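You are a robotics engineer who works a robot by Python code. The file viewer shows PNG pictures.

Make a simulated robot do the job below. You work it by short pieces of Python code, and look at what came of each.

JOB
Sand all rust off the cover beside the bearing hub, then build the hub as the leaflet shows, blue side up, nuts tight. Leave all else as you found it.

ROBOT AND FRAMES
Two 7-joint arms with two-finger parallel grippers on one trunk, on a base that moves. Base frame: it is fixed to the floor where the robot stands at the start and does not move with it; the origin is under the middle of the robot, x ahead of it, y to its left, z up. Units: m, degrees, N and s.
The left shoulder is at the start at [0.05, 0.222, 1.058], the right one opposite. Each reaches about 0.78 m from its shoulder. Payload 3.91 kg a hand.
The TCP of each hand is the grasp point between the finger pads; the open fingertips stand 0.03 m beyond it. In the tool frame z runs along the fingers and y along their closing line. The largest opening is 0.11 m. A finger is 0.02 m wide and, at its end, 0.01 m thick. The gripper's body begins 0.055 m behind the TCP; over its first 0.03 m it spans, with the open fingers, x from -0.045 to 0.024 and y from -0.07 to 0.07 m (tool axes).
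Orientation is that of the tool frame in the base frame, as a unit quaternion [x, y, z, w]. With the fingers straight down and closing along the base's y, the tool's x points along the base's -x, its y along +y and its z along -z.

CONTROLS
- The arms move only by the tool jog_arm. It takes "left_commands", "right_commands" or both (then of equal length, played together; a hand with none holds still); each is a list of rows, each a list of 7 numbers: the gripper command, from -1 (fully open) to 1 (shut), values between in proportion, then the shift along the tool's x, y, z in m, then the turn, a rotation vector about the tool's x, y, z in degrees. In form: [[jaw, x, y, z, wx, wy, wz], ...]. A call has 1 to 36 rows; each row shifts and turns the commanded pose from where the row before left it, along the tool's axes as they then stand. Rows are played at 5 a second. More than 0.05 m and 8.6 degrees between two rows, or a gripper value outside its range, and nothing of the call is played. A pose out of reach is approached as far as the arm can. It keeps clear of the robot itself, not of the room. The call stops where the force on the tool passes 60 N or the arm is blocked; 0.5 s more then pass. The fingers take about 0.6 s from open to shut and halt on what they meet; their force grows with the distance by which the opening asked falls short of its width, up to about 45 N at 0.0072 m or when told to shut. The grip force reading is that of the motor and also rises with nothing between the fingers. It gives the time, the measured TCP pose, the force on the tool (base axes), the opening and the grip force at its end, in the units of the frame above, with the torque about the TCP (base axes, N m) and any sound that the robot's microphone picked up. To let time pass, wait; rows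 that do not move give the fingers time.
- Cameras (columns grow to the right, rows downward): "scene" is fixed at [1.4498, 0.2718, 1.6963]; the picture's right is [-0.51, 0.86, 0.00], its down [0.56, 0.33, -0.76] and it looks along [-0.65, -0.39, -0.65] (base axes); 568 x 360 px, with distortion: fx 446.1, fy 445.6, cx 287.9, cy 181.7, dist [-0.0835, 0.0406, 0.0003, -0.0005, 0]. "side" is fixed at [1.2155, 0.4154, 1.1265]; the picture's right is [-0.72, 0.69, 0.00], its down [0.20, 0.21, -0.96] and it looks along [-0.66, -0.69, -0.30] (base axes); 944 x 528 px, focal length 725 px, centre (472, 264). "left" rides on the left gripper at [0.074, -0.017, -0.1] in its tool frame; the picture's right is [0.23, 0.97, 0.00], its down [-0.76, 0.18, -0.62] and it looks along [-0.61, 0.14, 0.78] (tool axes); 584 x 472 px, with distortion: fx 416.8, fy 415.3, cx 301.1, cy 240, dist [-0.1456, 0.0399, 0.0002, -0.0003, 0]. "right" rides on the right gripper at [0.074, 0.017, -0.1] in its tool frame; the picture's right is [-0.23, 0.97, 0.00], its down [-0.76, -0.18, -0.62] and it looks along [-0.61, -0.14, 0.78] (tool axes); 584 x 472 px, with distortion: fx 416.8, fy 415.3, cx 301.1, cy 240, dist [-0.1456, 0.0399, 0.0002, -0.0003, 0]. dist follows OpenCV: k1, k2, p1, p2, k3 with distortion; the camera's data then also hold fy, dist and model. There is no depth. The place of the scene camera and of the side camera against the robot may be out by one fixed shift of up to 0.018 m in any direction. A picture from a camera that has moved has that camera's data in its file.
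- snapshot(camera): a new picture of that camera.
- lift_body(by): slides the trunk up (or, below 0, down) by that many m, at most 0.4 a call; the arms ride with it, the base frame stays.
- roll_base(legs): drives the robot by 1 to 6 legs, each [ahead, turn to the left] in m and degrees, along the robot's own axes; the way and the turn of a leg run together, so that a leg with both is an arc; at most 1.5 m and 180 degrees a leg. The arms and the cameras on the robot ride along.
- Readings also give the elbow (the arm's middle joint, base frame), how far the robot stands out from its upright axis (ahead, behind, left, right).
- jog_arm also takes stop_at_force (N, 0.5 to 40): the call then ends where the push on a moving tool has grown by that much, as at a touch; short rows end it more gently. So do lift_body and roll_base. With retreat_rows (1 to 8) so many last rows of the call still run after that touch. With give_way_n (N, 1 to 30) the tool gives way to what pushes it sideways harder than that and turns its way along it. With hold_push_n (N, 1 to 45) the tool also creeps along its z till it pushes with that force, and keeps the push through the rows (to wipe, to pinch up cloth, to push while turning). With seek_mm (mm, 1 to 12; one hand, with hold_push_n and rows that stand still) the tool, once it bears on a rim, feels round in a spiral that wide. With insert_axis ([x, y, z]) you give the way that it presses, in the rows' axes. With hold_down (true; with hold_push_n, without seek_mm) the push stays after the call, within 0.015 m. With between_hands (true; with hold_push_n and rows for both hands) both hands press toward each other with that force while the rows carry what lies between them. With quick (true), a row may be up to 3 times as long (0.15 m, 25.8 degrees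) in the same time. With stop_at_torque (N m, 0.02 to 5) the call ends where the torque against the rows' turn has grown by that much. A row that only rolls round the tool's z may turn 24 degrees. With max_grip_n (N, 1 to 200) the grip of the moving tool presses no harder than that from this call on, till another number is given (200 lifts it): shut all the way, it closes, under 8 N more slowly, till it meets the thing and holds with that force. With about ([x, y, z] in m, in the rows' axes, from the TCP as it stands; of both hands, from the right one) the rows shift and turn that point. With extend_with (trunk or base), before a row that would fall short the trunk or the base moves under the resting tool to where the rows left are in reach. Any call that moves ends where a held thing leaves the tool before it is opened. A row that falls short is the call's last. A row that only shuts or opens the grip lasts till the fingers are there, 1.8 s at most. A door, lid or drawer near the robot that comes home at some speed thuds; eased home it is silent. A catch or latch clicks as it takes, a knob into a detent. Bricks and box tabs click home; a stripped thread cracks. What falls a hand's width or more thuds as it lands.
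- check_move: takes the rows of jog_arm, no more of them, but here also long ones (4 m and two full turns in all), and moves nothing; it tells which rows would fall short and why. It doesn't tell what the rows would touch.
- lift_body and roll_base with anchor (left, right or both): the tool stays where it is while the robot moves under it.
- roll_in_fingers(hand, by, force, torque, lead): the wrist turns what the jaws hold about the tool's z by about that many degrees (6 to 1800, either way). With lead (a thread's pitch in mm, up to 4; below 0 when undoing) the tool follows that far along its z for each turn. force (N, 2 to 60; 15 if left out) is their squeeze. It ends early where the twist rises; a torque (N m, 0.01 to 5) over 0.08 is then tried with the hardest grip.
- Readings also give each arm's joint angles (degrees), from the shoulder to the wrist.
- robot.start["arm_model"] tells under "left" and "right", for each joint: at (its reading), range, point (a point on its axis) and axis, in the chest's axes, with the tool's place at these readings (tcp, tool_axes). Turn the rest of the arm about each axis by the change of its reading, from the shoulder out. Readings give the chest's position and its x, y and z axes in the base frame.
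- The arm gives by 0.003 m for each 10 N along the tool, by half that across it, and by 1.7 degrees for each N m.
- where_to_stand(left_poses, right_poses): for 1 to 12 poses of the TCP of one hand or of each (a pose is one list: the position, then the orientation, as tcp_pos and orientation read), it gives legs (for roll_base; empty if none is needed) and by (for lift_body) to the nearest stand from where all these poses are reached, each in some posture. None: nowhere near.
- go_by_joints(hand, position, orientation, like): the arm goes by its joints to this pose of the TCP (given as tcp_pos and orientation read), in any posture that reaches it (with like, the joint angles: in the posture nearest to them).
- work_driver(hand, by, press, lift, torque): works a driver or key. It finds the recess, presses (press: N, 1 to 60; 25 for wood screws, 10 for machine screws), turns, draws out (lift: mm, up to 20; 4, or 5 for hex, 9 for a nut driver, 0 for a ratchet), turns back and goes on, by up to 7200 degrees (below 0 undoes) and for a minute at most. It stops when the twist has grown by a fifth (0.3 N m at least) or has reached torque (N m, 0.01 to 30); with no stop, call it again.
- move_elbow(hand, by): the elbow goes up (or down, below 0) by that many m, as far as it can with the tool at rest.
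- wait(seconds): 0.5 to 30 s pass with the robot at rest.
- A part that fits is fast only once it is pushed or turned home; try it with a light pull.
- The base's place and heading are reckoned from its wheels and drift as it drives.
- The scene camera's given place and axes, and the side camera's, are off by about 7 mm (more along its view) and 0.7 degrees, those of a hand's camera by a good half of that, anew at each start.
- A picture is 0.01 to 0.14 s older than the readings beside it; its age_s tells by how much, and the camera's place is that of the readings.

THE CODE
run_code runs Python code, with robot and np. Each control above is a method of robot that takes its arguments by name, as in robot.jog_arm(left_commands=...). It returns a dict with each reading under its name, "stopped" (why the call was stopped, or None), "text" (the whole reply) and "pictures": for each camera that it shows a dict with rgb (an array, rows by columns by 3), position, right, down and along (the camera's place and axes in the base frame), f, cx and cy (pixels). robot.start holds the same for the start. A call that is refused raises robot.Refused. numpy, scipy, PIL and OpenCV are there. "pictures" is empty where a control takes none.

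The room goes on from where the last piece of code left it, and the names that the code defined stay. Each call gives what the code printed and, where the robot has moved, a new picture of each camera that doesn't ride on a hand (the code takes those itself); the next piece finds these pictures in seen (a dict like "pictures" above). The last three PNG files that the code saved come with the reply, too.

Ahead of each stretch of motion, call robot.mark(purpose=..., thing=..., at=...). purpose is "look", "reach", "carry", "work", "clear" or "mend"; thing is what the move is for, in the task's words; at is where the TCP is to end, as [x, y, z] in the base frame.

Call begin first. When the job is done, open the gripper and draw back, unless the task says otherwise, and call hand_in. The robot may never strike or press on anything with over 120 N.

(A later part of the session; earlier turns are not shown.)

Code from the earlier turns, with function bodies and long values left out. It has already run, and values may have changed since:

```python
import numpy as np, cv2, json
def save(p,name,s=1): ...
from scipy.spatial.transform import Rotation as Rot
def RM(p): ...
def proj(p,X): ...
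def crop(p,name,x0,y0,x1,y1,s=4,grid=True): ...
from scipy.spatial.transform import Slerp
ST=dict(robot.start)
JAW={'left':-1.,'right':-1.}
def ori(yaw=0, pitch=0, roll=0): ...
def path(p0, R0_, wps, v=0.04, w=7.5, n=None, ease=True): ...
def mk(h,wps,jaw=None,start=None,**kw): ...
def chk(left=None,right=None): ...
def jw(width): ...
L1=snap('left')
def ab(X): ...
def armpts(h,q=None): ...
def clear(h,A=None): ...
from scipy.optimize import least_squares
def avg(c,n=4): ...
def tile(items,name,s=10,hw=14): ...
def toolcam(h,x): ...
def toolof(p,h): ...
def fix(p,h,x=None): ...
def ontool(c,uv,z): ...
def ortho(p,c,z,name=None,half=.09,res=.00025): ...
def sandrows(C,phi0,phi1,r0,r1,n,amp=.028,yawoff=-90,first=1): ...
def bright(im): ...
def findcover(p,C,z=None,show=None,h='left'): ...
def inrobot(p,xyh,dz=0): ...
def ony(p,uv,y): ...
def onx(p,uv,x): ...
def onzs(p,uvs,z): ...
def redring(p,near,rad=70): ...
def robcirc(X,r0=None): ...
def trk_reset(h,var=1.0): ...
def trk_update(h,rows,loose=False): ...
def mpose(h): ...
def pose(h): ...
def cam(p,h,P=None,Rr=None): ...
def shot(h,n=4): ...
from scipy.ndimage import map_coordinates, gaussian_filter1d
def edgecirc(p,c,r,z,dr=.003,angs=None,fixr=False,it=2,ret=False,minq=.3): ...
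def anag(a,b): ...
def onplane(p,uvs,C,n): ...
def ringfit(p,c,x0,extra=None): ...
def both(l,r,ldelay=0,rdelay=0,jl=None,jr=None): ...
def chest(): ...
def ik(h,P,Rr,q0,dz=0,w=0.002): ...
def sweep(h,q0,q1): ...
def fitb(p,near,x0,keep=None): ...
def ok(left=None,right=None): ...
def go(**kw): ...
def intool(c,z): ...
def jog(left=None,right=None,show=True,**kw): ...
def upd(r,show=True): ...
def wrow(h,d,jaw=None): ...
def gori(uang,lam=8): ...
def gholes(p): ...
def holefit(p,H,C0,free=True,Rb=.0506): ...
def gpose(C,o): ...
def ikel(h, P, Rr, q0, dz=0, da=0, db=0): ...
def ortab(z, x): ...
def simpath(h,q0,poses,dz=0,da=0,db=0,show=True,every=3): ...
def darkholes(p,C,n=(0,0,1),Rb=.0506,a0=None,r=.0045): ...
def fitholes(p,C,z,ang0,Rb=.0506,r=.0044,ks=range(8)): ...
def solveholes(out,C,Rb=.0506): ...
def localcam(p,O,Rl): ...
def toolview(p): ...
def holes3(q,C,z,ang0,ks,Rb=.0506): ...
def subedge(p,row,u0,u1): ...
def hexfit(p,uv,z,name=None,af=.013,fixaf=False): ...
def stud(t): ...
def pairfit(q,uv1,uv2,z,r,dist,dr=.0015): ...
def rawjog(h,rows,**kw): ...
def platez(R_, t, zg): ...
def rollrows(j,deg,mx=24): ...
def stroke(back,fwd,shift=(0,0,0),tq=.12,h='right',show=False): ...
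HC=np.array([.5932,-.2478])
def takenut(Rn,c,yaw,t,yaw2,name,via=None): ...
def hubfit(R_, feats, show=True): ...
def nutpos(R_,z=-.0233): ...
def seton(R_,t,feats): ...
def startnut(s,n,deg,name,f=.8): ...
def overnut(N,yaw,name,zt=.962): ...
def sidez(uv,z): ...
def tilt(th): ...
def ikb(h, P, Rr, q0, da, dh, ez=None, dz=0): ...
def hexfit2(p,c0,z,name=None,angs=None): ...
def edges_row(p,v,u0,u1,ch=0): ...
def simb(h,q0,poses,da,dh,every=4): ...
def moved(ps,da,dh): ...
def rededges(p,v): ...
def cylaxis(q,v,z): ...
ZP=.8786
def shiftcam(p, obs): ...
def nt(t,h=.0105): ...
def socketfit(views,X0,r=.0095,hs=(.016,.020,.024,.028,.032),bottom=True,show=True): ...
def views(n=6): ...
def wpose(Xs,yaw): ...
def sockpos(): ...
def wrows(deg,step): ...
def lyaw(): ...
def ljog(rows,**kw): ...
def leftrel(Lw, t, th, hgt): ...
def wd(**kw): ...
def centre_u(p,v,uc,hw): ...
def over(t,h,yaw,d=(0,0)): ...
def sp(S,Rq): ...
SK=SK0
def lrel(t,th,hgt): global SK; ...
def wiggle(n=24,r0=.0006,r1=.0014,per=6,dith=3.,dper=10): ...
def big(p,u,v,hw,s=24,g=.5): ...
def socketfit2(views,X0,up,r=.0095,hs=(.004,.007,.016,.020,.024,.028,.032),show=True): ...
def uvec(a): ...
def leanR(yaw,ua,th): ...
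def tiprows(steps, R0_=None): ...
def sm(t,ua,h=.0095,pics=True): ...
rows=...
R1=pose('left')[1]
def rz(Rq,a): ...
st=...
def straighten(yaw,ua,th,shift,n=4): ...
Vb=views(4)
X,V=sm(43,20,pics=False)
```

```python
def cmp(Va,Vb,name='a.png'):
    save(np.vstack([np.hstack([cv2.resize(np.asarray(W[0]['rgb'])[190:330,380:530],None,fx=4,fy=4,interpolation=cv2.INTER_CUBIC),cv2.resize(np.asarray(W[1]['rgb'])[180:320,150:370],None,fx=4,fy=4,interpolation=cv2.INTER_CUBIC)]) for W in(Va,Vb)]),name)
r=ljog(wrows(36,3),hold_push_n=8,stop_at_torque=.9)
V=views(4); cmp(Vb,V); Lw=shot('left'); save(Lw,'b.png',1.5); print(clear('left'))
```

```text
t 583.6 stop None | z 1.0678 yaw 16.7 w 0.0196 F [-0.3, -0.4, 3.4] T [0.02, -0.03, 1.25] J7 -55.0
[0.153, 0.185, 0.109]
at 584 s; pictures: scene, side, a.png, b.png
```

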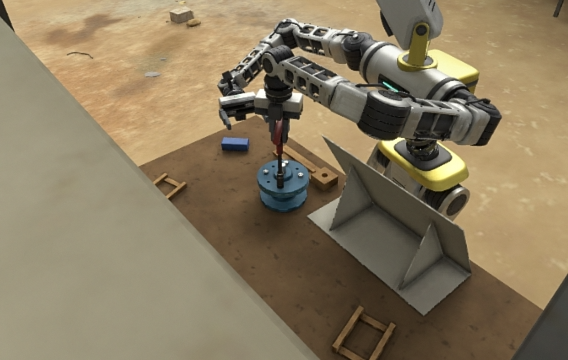

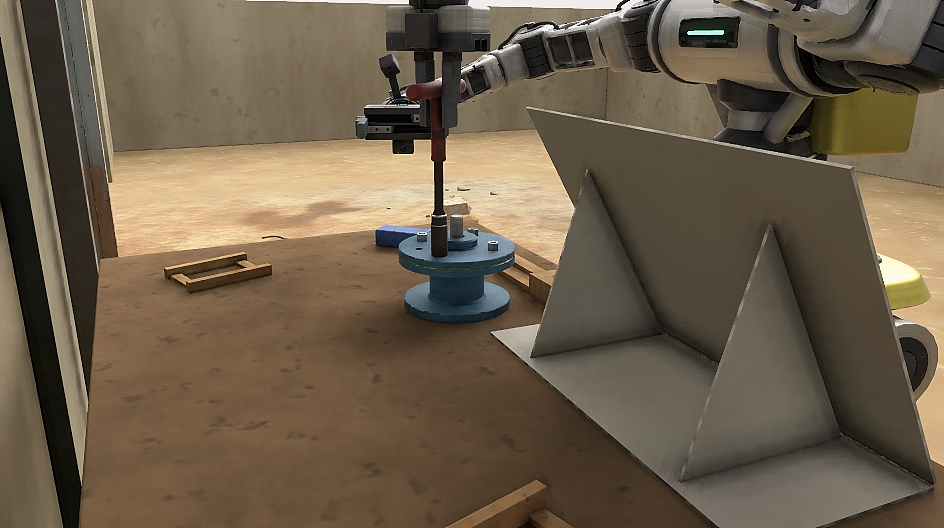

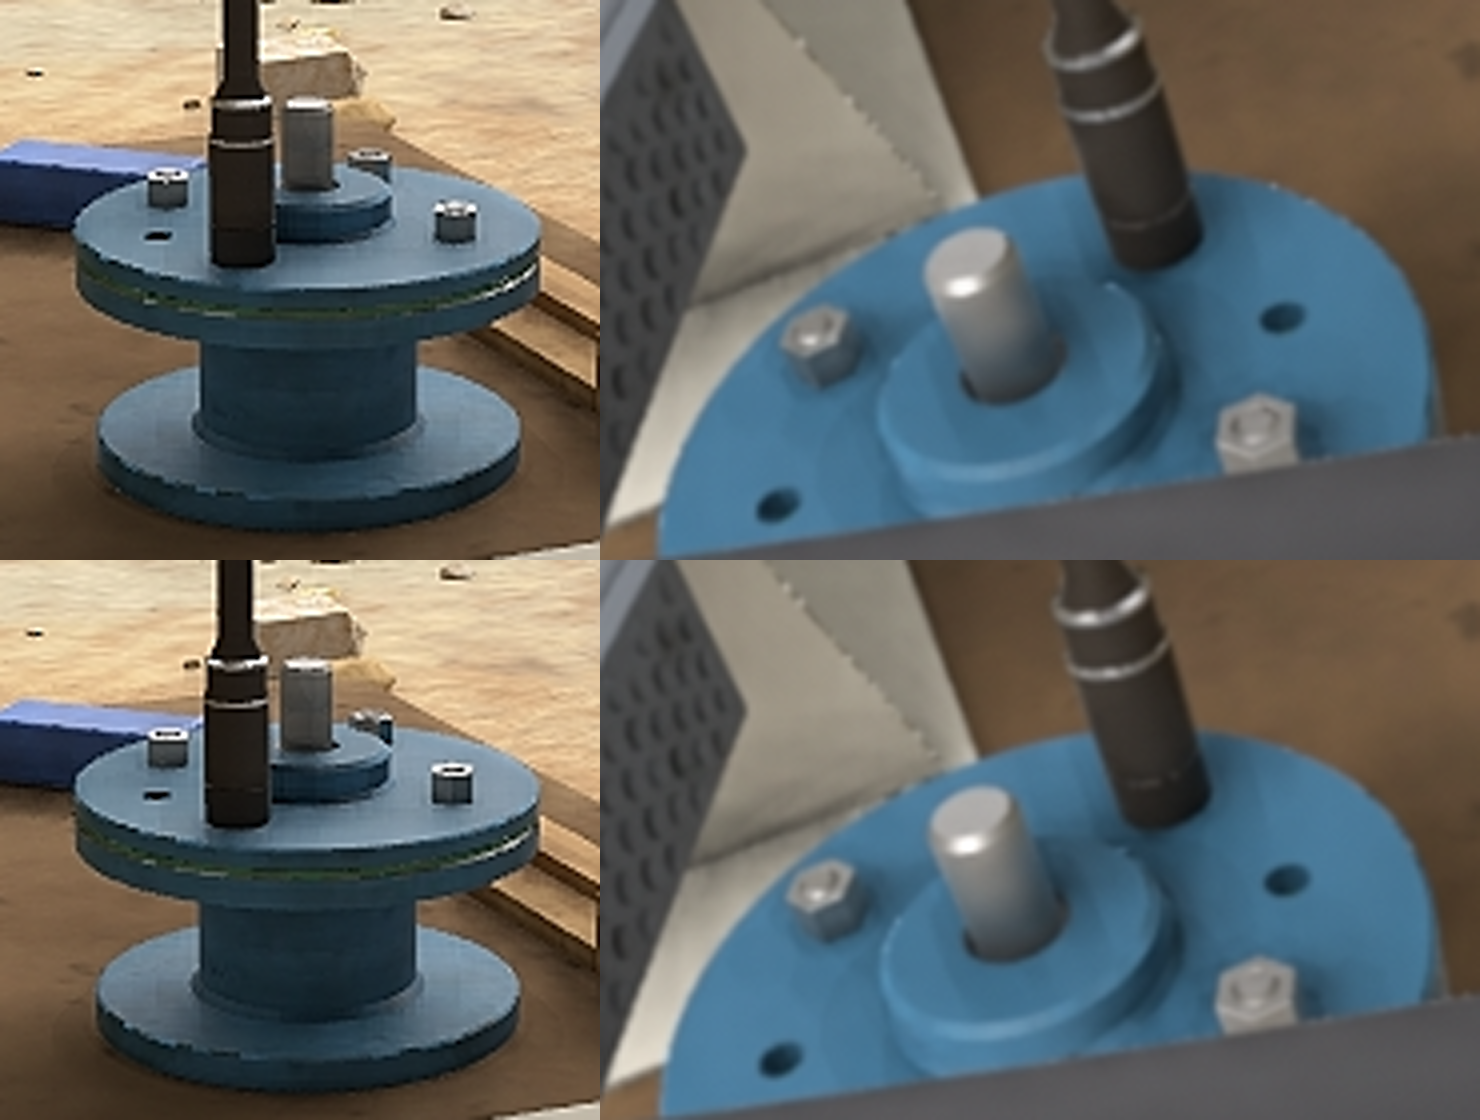

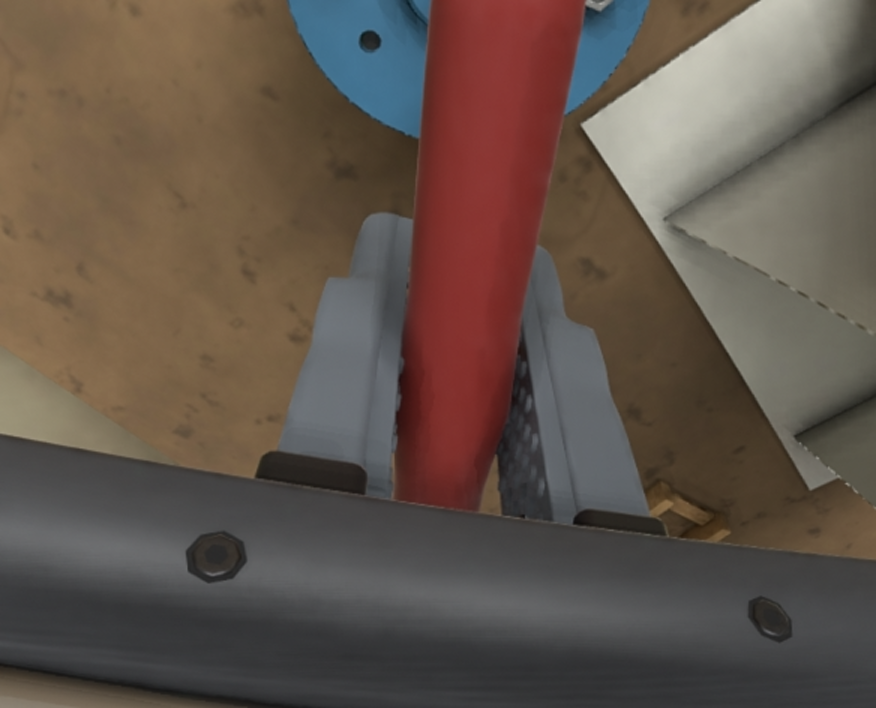

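```python
ks=['L','R','L0','R0','L1','L2','R2','L3','La','Lb','L4','R4']
ims=[]
for k in ks:
    im=cv2.resize(np.asarray(globals()[k]['rgb']).astype(np.uint8),(438,354)).copy(); cv2.putText(im,k,(5,20),0,.7,(255,255,0),2); ims.append(im)
save(np.vstack([np.hstack(ims[i:i+4]) for i in(0,4,8)]),'a.png')
```

```text
at 584 s; pictures: a.png
```

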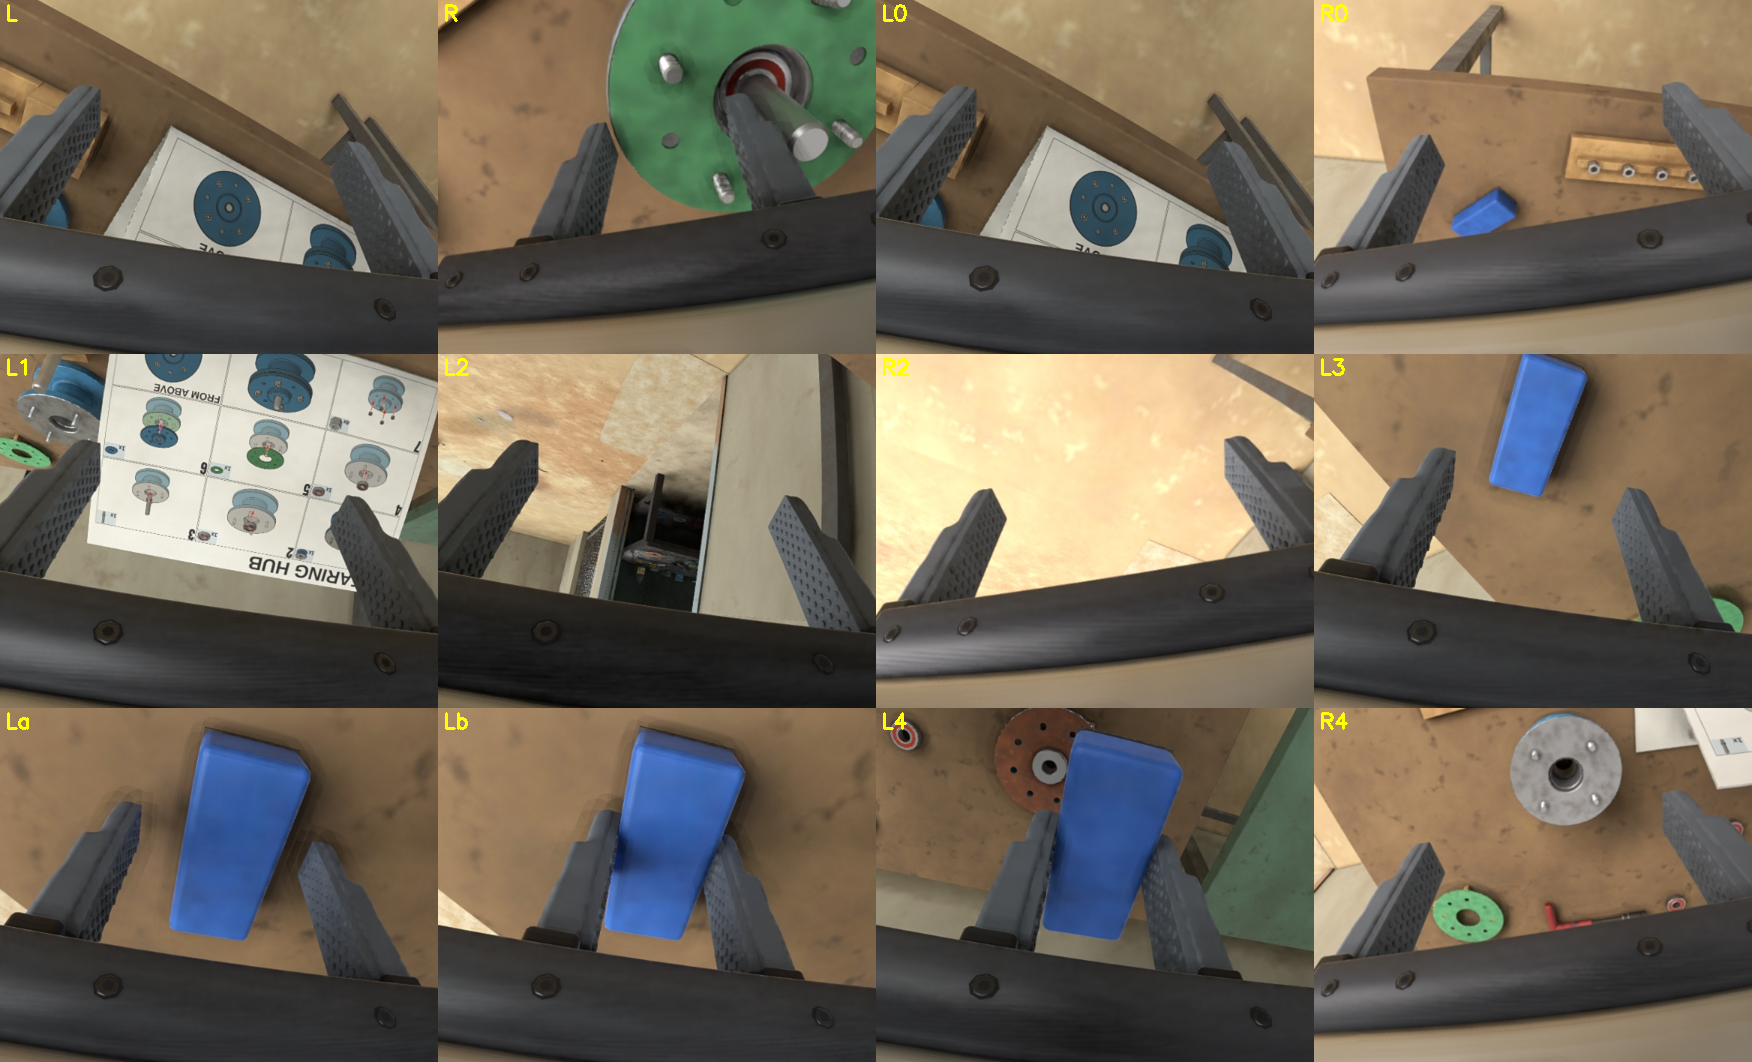

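```python
im=np.asarray(L1['rgb']).astype(np.uint8)[::-1,::-1]
save(im[140:472,0:480],'a.png',3)
```

```text
at 584 s; pictures: a.png
```

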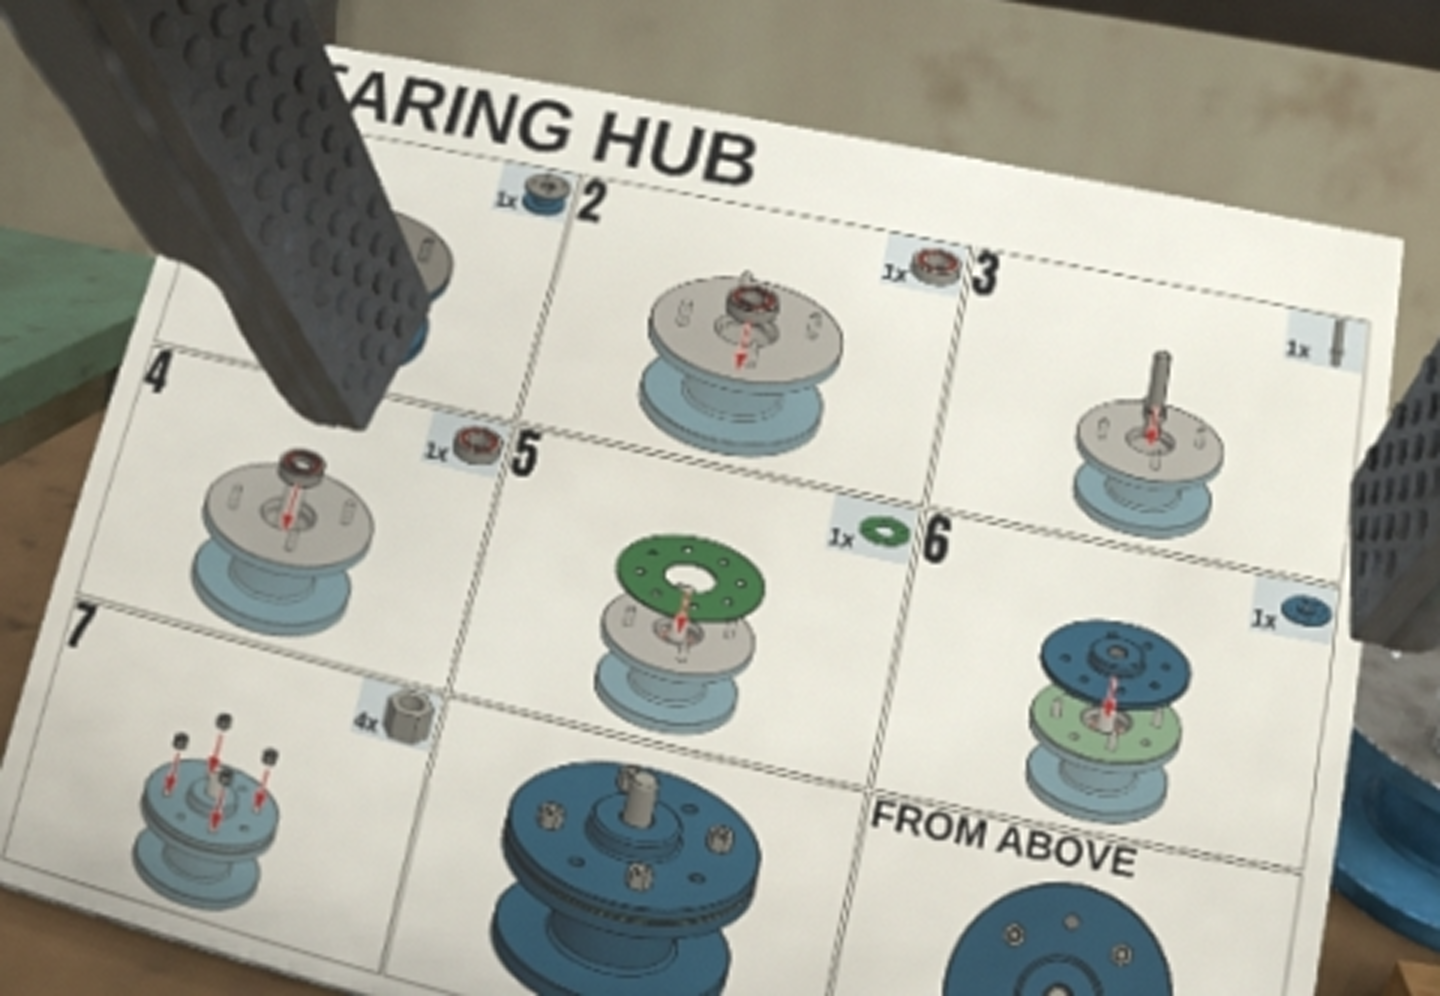

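```python
HC0=np.array(HC).copy(); HR=0.
def stud(t): a=np.radians(t-20.4+HR); return HC+.0506*np.array([np.cos(a),np.sin(a)])
def shift_of(pa,pb,uv,hw=8):
    u,v=int(round(uv[0])),int(round(uv[1])); A=np.asarray(pa['rgb']).astype(float); B=np.asarray(pb['rgb']).astype(float)
    yy,xx=np.mgrid[v-hw:v+hw+1,u-hw:u+hw+1]; T=A[yy,xx]; T=T-T.mean((0,1)); T/=T.std()
    def f(s):
        W=np.stack([map_coordinates(B[...,j],[yy+s[1],xx+s[0]],order=1) for j in range(3)],-1); W=W-W.mean((0,1)); return (W/W.std()-T).ravel()
    best=min(((np.sum(f((a,b))**2),(a+.01,b+.01)) for a in range(-4,5) for b in range(-3,4)))[1]
    return least_squares(f,best,diff_step=None,x_scale=1,loss='soft_l1').x
def hubshift(Va,Vb_,feats):
    obs=[]
    for i,X in feats:
        uv=proj(Va[i],X)[0]; s=shift_of(Va[i],Vb_[i],uv,7 if i==0 else 10); obs.append((i,np.array(X),uv,s))
    def f(x):
        out=[]
        for i,X,uv,s in obs:
            Y=Rot.from_euler('z',x[2],degrees=True).apply(X-np.r_[HC,0])+np.r_[HC+x[:2]/1000,0]; out+=list(proj(Va[i],Y)[0]-uv-s)
        return np.array(out)
    s=least_squares(f,np.zeros(3),loss='soft_l1',f_scale=.3); print('hub shift mm, deg',s.x.round(2),'res',s.fun.round(1)); return s.x
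V=views(8)
fe=[(0,nt(t,.006)) for t in(133,313,223)]+[(0,nt(358,0)),(0,np.r_[HC,.912]),(1,np.r_[HC,.916]),(1,nt(133,.006)),(1,nt(358,0)),(1,nt(178,0))]
hs=hubshift(Vb,V,fe)
print(mpose('right')[1].as_matrix().round(2))
def rhold(rad,z,dirb=67.6,pitch=15):
    # lower corner of the fingertips at radius rad, height z
    zt=uvec(dirb)*np.cos(np.radians(pitch))+np.array([0,0,-np.sin(np.radians(pitch))]); xt=uvec(dirb)*np.sin(np.radians(pitch))+np.array([0,0,np.cos(np.radians(pitch))])
    Rq=Rot.from_matrix(np.c_[xt,np.cross(zt,xt),zt]); c=np.r_[HC,z]+uvec(247.6+HR)*rad
    return (c-Rq.apply([-.01,0,.03]),Rq)
trk_reset('right'); tg=rhold(.057,ZP+.012); print(tg[0])
rows=mk('right',[rhold(.075,ZP+.06,62,10),tg],jaw=jw(.02),v=.03); chk(right=rows)
print(robot.start['arm_model']['right'])
```

```text
hub shift mm, deg [ 0.55 -0.14 -1.23] res [-0.  -0.1 -0.  -0.2 -0.1  0.  -0.2 -0.1 -0.5  0.  -0.4  0.1 -0.   0.
  0.  -0.2 -0.1 -0.1]
[[-0.    0.77  0.64]
 [ 0.   -0.64  0.77]
 [ 1.    0.   -0.  ]]
[ 0.5614227  -0.32489751  0.90802383]
every row is in reach
{'at': [21.45, 127.32, -10.03, 123.66, 127.03, -83.09, 20.82], 'range': [[-66.0, 170.0], [-23.0, 147.0], [-147.0, 147.0], [2.0, 144.0], [-164.0, 164.0], [-115.0, 115.0], [-172.0, 172.0]], 'point': [[0.05, -0.1578, 0.0], [0.05, -0.2222, 0.0], [0.0302, -0.2932, 0.0504], [0.0034, -0.461, 0.1725], [0.0959, -0.4429, 0.1734], [0.2776, -0.3738, 0.1498], [0.2776, -0.3738, 0.0948]], 'axis': [[0.0, -1.0, 0.0], [-0.9307, 0.0, -0.3657], [-0.2217, -0.7953, 0.5643], [-0.1243, 0.597, 0.7926], [0.9279, 0.353, -0.1203], [0.3555, -0.9347, -0.0001], [-0.0001, 0.0001, -1.0]], 'slides': [False, False, False, False, False, False, False], 'tcp': [0.2776, -0.3738, -0.0402], 'tool_axes': [[-1.0, 0.0, 0.0001], [0.0, 1.0, 0.0001], [-0.0001, 0.0001, -1.0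]]}
at 584 s; pictures: scene, side
```

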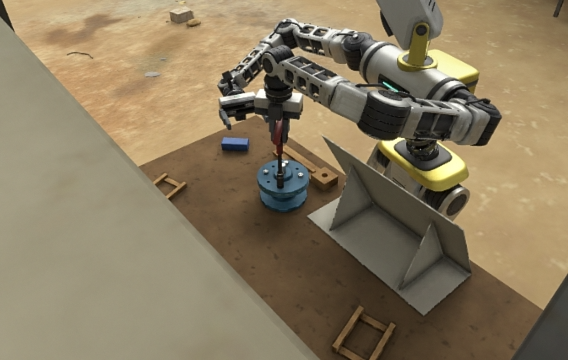

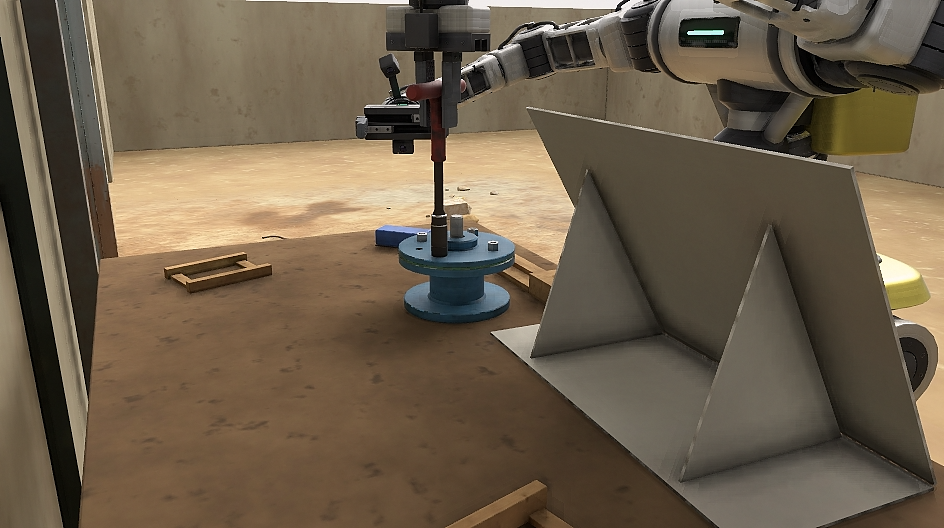

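```python
HC=HC0+hs[:2]/1000; HR=hs[2]; Vb=V
tg=rhold(.057,ZP+.010); wps=[rhold(.078,ZP+.06,62,10),tg]
ps=path(*pose('right'),wps,v=.03)
q,mc,mm,worst=simpath('right',ST['right_joint angles'],ps,every=2); print(mc,mm,worst)
print(np.array([ab(a) for a in armpts('right',q)]).round(3))
```

```text
1 [  67.   77.  -90.   98.   -4.   63. -112.] 0.0 elb [ 0.34 -0.37  1.11] [0.346, 0.417, 0.244]
    3 [  67.   72.  -93.   96.  -12.   64. -111.] 0.0 elb [ 0.36 -0.37  1.1 ] [0.346, 0.399, 0.227]
    5 [  66.   66.  -95.   92.  -16.   64. -112.] 0.0 elb [ 0.38 -0.36  1.09] [0.346, 0.385, 0.221]
[0.346 0.385 0.221] 45.900000000000006 0
[[ 0.314 -0.017  1.144]
 [ 0.303 -0.08   1.144]
 [ 0.322 -0.166  1.13 ]
 [ 0.385 -0.361  1.086]
 [ 0.467 -0.352  1.042]
 [ 0.633 -0.292  0.955]
 [ 0.634 -0.239  0.941]
 [ 0.639 -0.109  0.906]]
at 584 s; pictures: none, as the robot has not moved
```

```python
robot.mark(purpose='reach',thing='hub, to hold it down',at=list(map(float,rhold(.057,ZP)[0])))
JAW['right']=jw(.02)
rows=mk('right',wps,jaw=jw(.02),v=.03)
r=go(right=rows,show=False)
Rh1=shot('right'); save(Rh1,'a.png',1.5); Sh=avg('side',3); crop(Sh,'b.png',370,140,540,300,5)
print(mpose('right')[0],ST['left_contact_force'],ST['left_ft_torque'],ST['right_contact_force'],ST['chest position'])
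```

```text
[ 0.5624 -0.3242  0.905 ] [0.4, -0.7, 4.6] [0.05, 0.03, 0.94] [0.3, -0.2, -0.2] [0.3233, 0.0364, 1.1444]
at 585 s; pictures: scene, side, a.png, b.png
```

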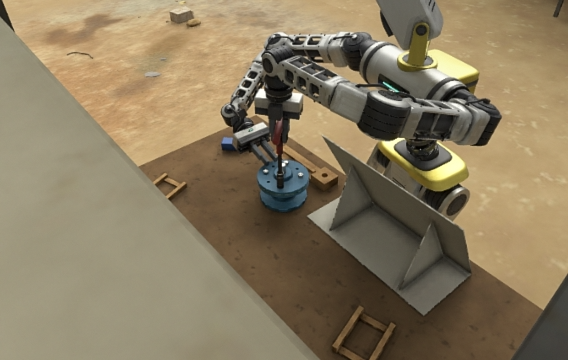

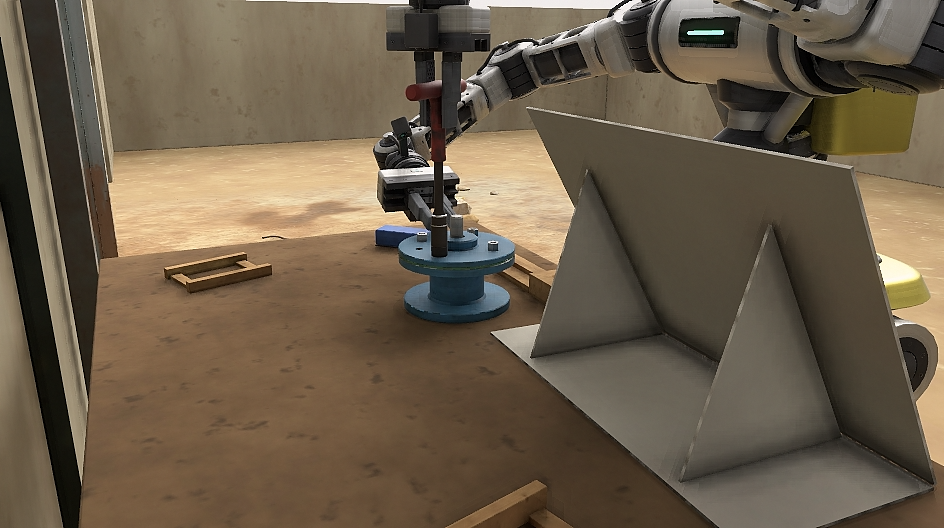

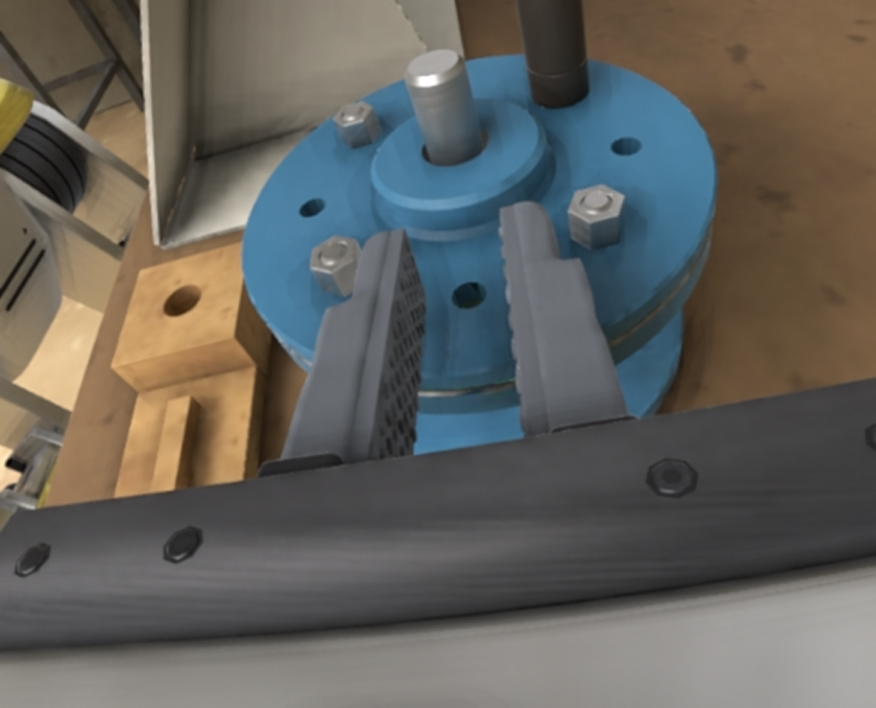

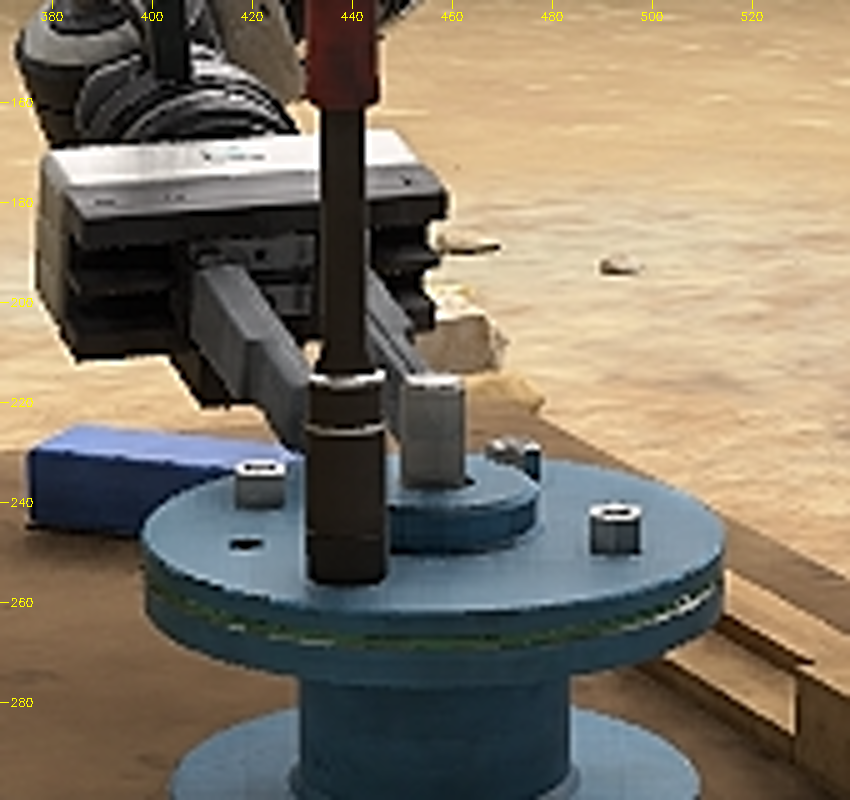

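```python
robot.mark(purpose='work',thing='hold the hub down',at=list(map(float,rhold(.057,ZP-.002)[0])))
rows=[wrow('right',[0,0,-.004])]*1+[wrow('right',[0,0,-.0025])]*8
r=jog(right=rows,show=False,stop_at_force=30)
print(r['stopped'],mpose('right')[0],ST['right_contact_force'],ST['right_ft_torque'],'L',ST['left_contact_force'],ST['left_ft_torque'],ST['left_gripper_width'])
Rh2=shot('right'); save(Rh2,'a.png',1.5); Sh=avg('side',3); crop(Sh,'b.png',370,140,540,330,4)
```

```text
(tracker reset [ 0.0012 -0.0005  0.    ] 2.8 )
stopped in row 9 (right hand): the force on the tool changed by as much as was asked; the commanded pose now lies on the row's line, as far along as the tool got [ 0.5646 -0.3224  0.8962] [0.4, 0.5, 2.7] [0.09, 0.0, -0.02] L [0.0, -0.1, -0.7] [0.12, 0.03, 0.08] 0.0172
at 588 s; pictures: scene, side, a.png, b.png
```

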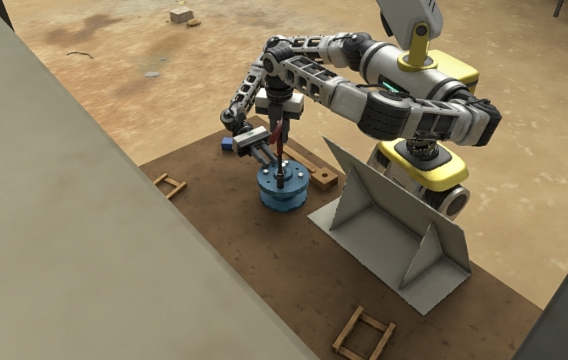

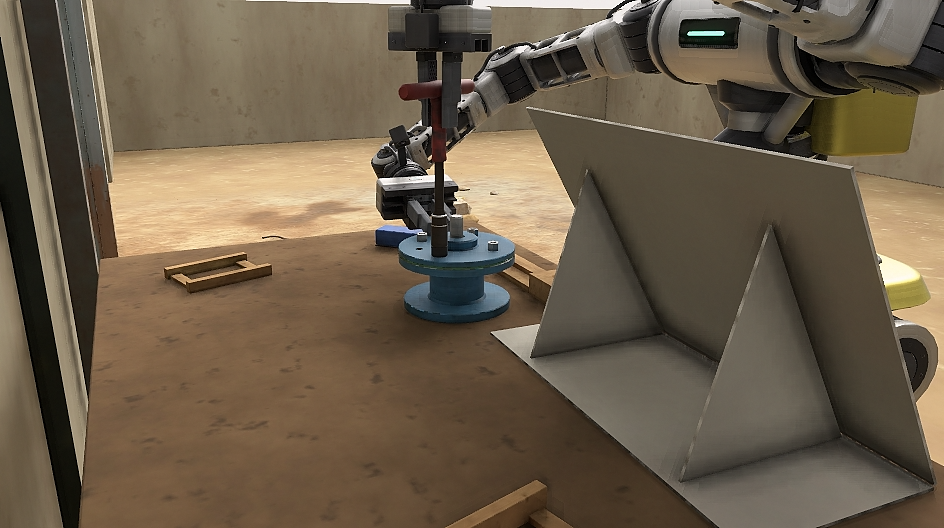

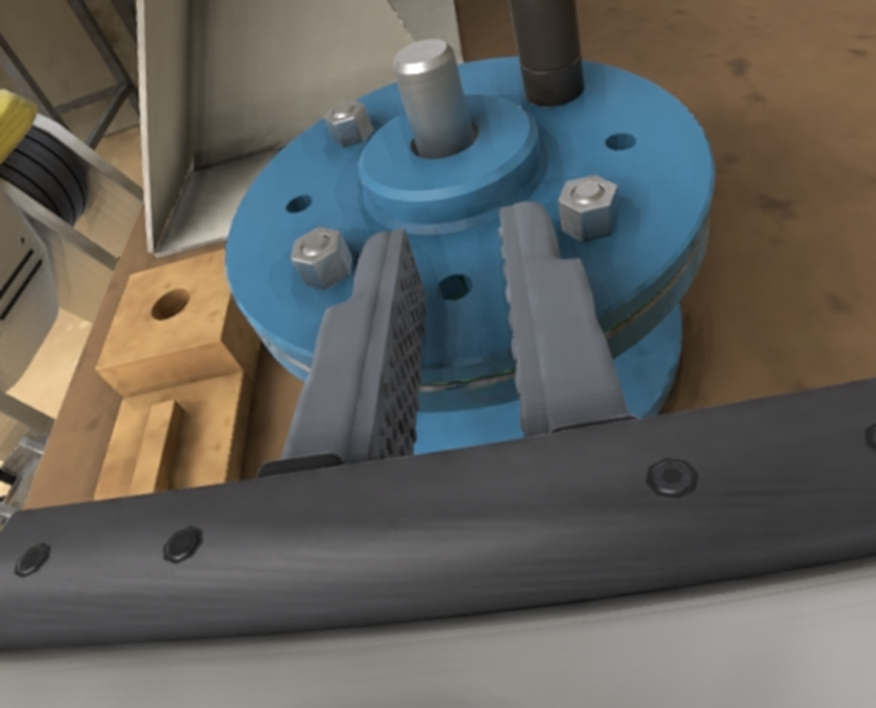

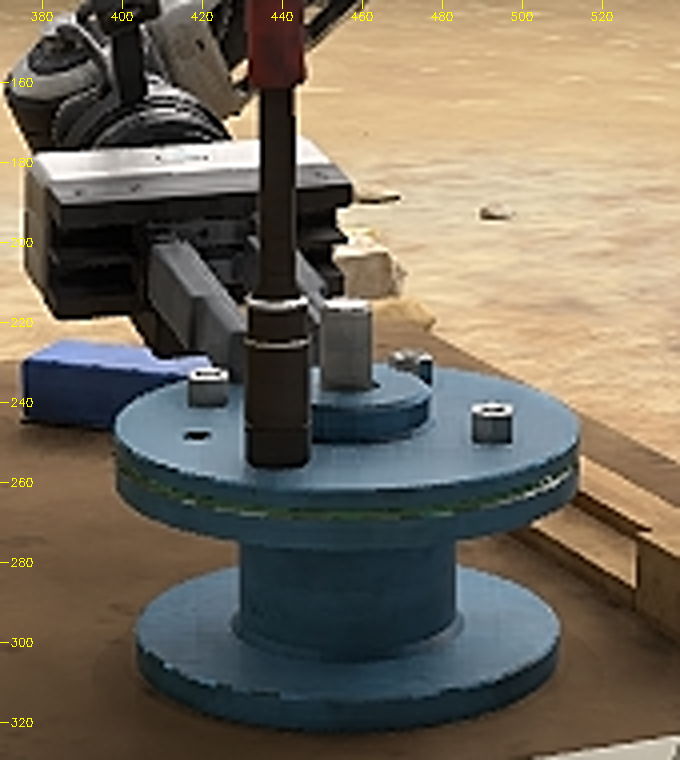

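```python
print(r['text']); print(lyaw())
V2=views(6)
fe=[(0,nt(t,.006)) for t in(133,313,223)]+[(0,nt(358,0)),(0,np.r_[HC,.912])]
hubshift(Vb,V2,fe)
Lw2=shot('left'); save(np.hstack([Lw['rgb'],Lw2['rgb']]),'a.png',1.5)
save(np.hstack([cv2.resize(np.asarray(W[0]['rgb'])[60:280,380:530],None,fx=4,fy=4,interpolation=cv2.INTER_CUBIC) for W in(Vb,V2)]),'b.png')
```

```text
time: 588.0
left_tcp_pos: [0.638, -0.2295, 1.067]
left_orientation: [-0.124, 0.992, -0.004, -0.001]
left_contact_force: [0.0, -0.1, -0.7]
left_ft_torque: [0.12, 0.03, 0.08]
left_gripper_width: 0.0172
left_grasp_force: 44.8
left_joint angles: [109.1, 0.6, -91.7, 79.4, -71.0, 91.7, -57.0]
left_elbow: [0.7111, 0.0518, 1.2395]
right_tcp_pos: [0.5646, -0.3224, 0.8962]
right_orientation: [0.646, 0.434, 0.522, -0.348]
right_contact_force: [0.4, 0.5, 2.7]
right_ft_torque: [0.09, 0.0, -0.02]
right_gripper_width: 0.0208
right_grasp_force: 0.0
right_joint angles: [63.2, 64.0, -93.8, 89.4, -14.0, 65.5, -115.4]
right_elbow: [0.2396, -0.4732, 1.0753]
right joints allow a turn about the tool's z of: [310.0, -60.0]
trunk travel left (down, up): [-0.386, 0.096]
robot x, y, heading: [0.3231, 0.0385, -30.0]
stands out: [0.462, 0.293, 0.293, 0.541]
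chest position: [0.3233, 0.0383, 1.1441]
chest axes: [[0.867, -0.4983, 0.0002], [0.4983, 0.867, -0.0002], [-0.0001, 0.0003, 1.0]]
stops so far: 1
stopped in row 9 (right hand): the force on the tool changed by as much as was asked; the commanded pose now lies on the row's line, as far along as the tool got
14.2
hub shift mm, deg [-0.03  0.11  0.07] res [ 0.1  0.   0.   0.   0.   0.  -0.   0.  -0.1 -0.1]
at 588 s; pictures: a.png, b.png
```

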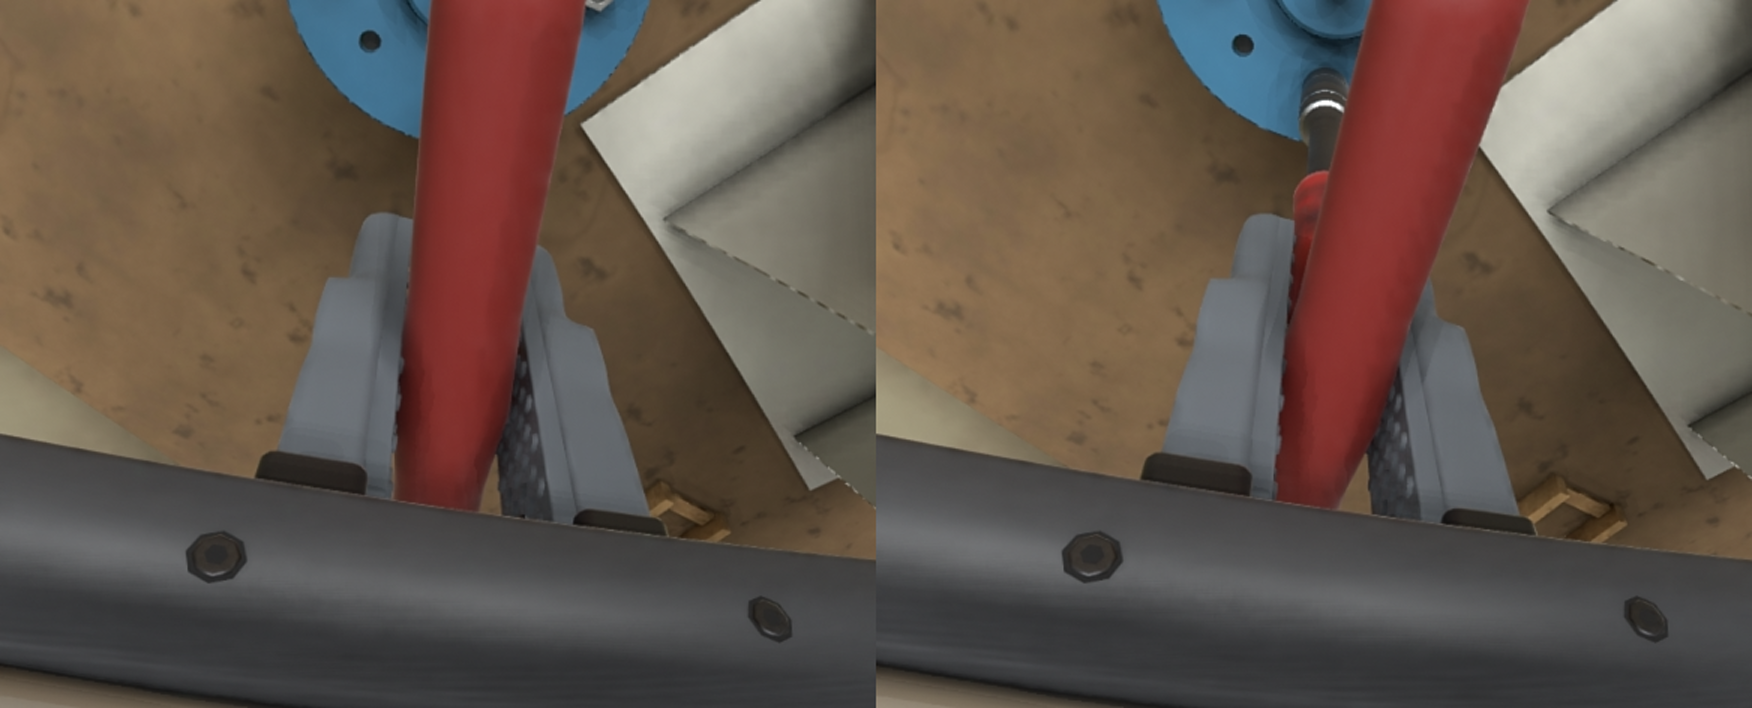

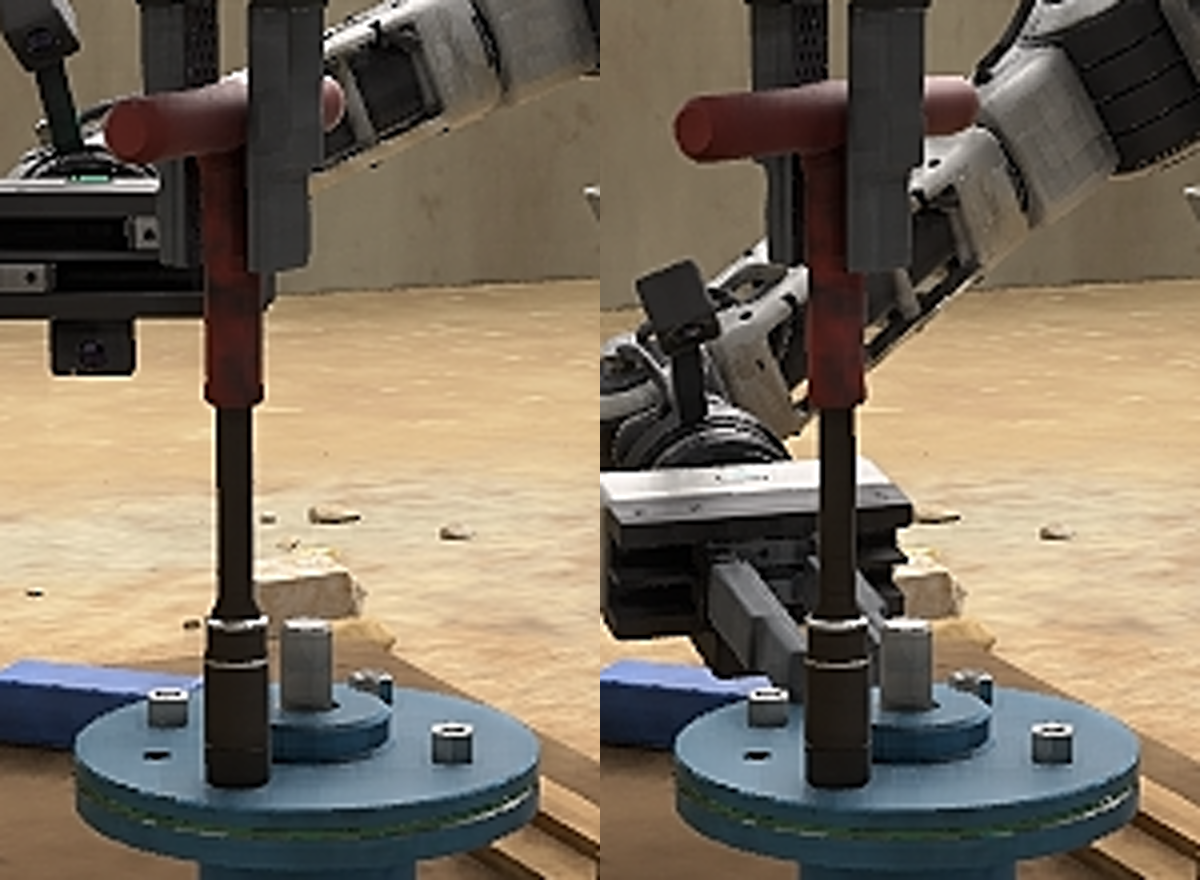

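```python
trk_reset('right')
robot.mark(purpose='work',thing='hold the hub down',at=list(map(float,rhold(.057,ZP-.002)[0])))
r=jog(right=[wrow('right',[0,0,-.003])]*3,show=False)
print(mpose('right')[0],ST['right_contact_force'],ST['right_ft_torque'],'L',ST['left_contact_force'],ST['left_ft_torque'])
robot.mark(purpose='work',thing='tighten the nut',at=[0.6383,-0.230,1.067])
r=ljog(wrows(12,3),hold_push_n=5)
print('R',ST['right_contact_force'],ST['right_ft_torque'])
```

```text
[ 0.5655 -0.3231  0.8964] [-1.0, 0.7, 21.9] [0.64, 0.03, 0.02] L [0.3, 0.0, -1.6] [0.05, 0.0, 0.06]
t 590.0 stop None | z 1.067 yaw 3.6 w 0.0173 F [-0.7, 1.3, 2.7] T [0.16, 0.1, 0.6] J7 -67.9
R [1.0, -0.5, 20.9] [0.62, 0.01, -0.03]
at 590 s; pictures: scene, side
```

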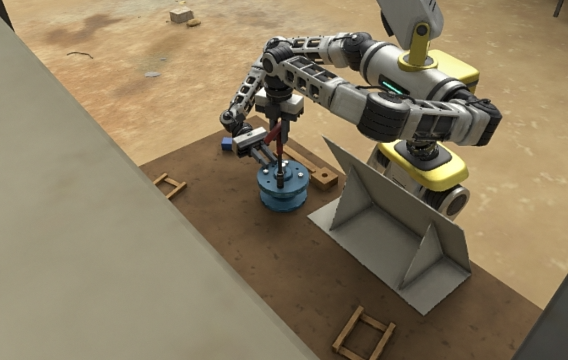

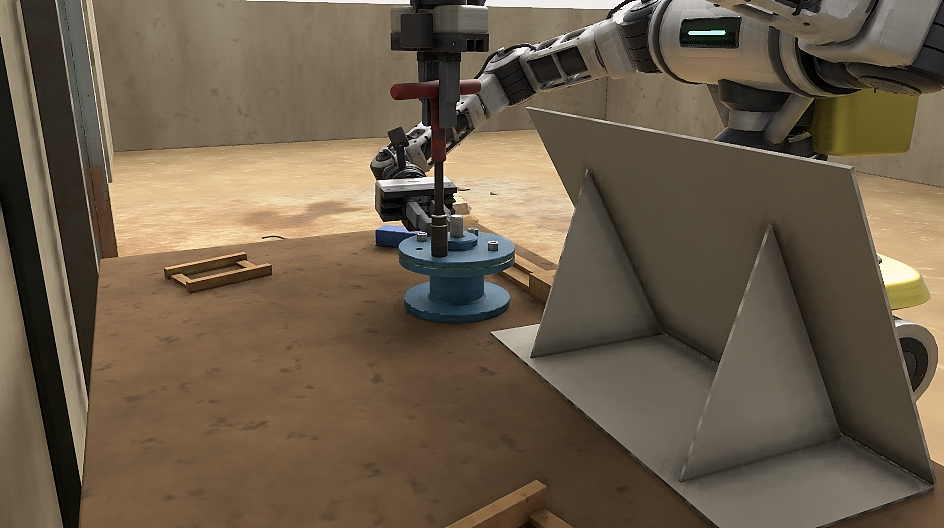

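```python
for i in range(2):
    r=ljog(wrows(10,5),hold_push_n=5)
    print('R',ST['right_contact_force'],ST['right_ft_torque'])
    if r['left_ft_torque'][2]>1.3: break
Rh3=shot('right',8); crop(Rh3,'a.png',320,0,420,100,8)
```

```text
t 590.8 stop None | z 1.067 yaw -7.2 w 0.0177 F [0.2, 0.4, 3.2] T [0.19, 0.09, 0.37] J7 -78.1
R [0.8, -0.5, 20.2] [0.62, 0.0, 0.03]
t 591.6 stop None | z 1.0677 yaw -16.0 w 0.0178 F [-1.2, 0.1, 3.0] T [0.13, 0.08, 0.97] J7 -87.1
R [-0.2, 1.4, 20.7] [0.62, 0.02, -0.02]
at 592 s; pictures: scene, side, a.png
```

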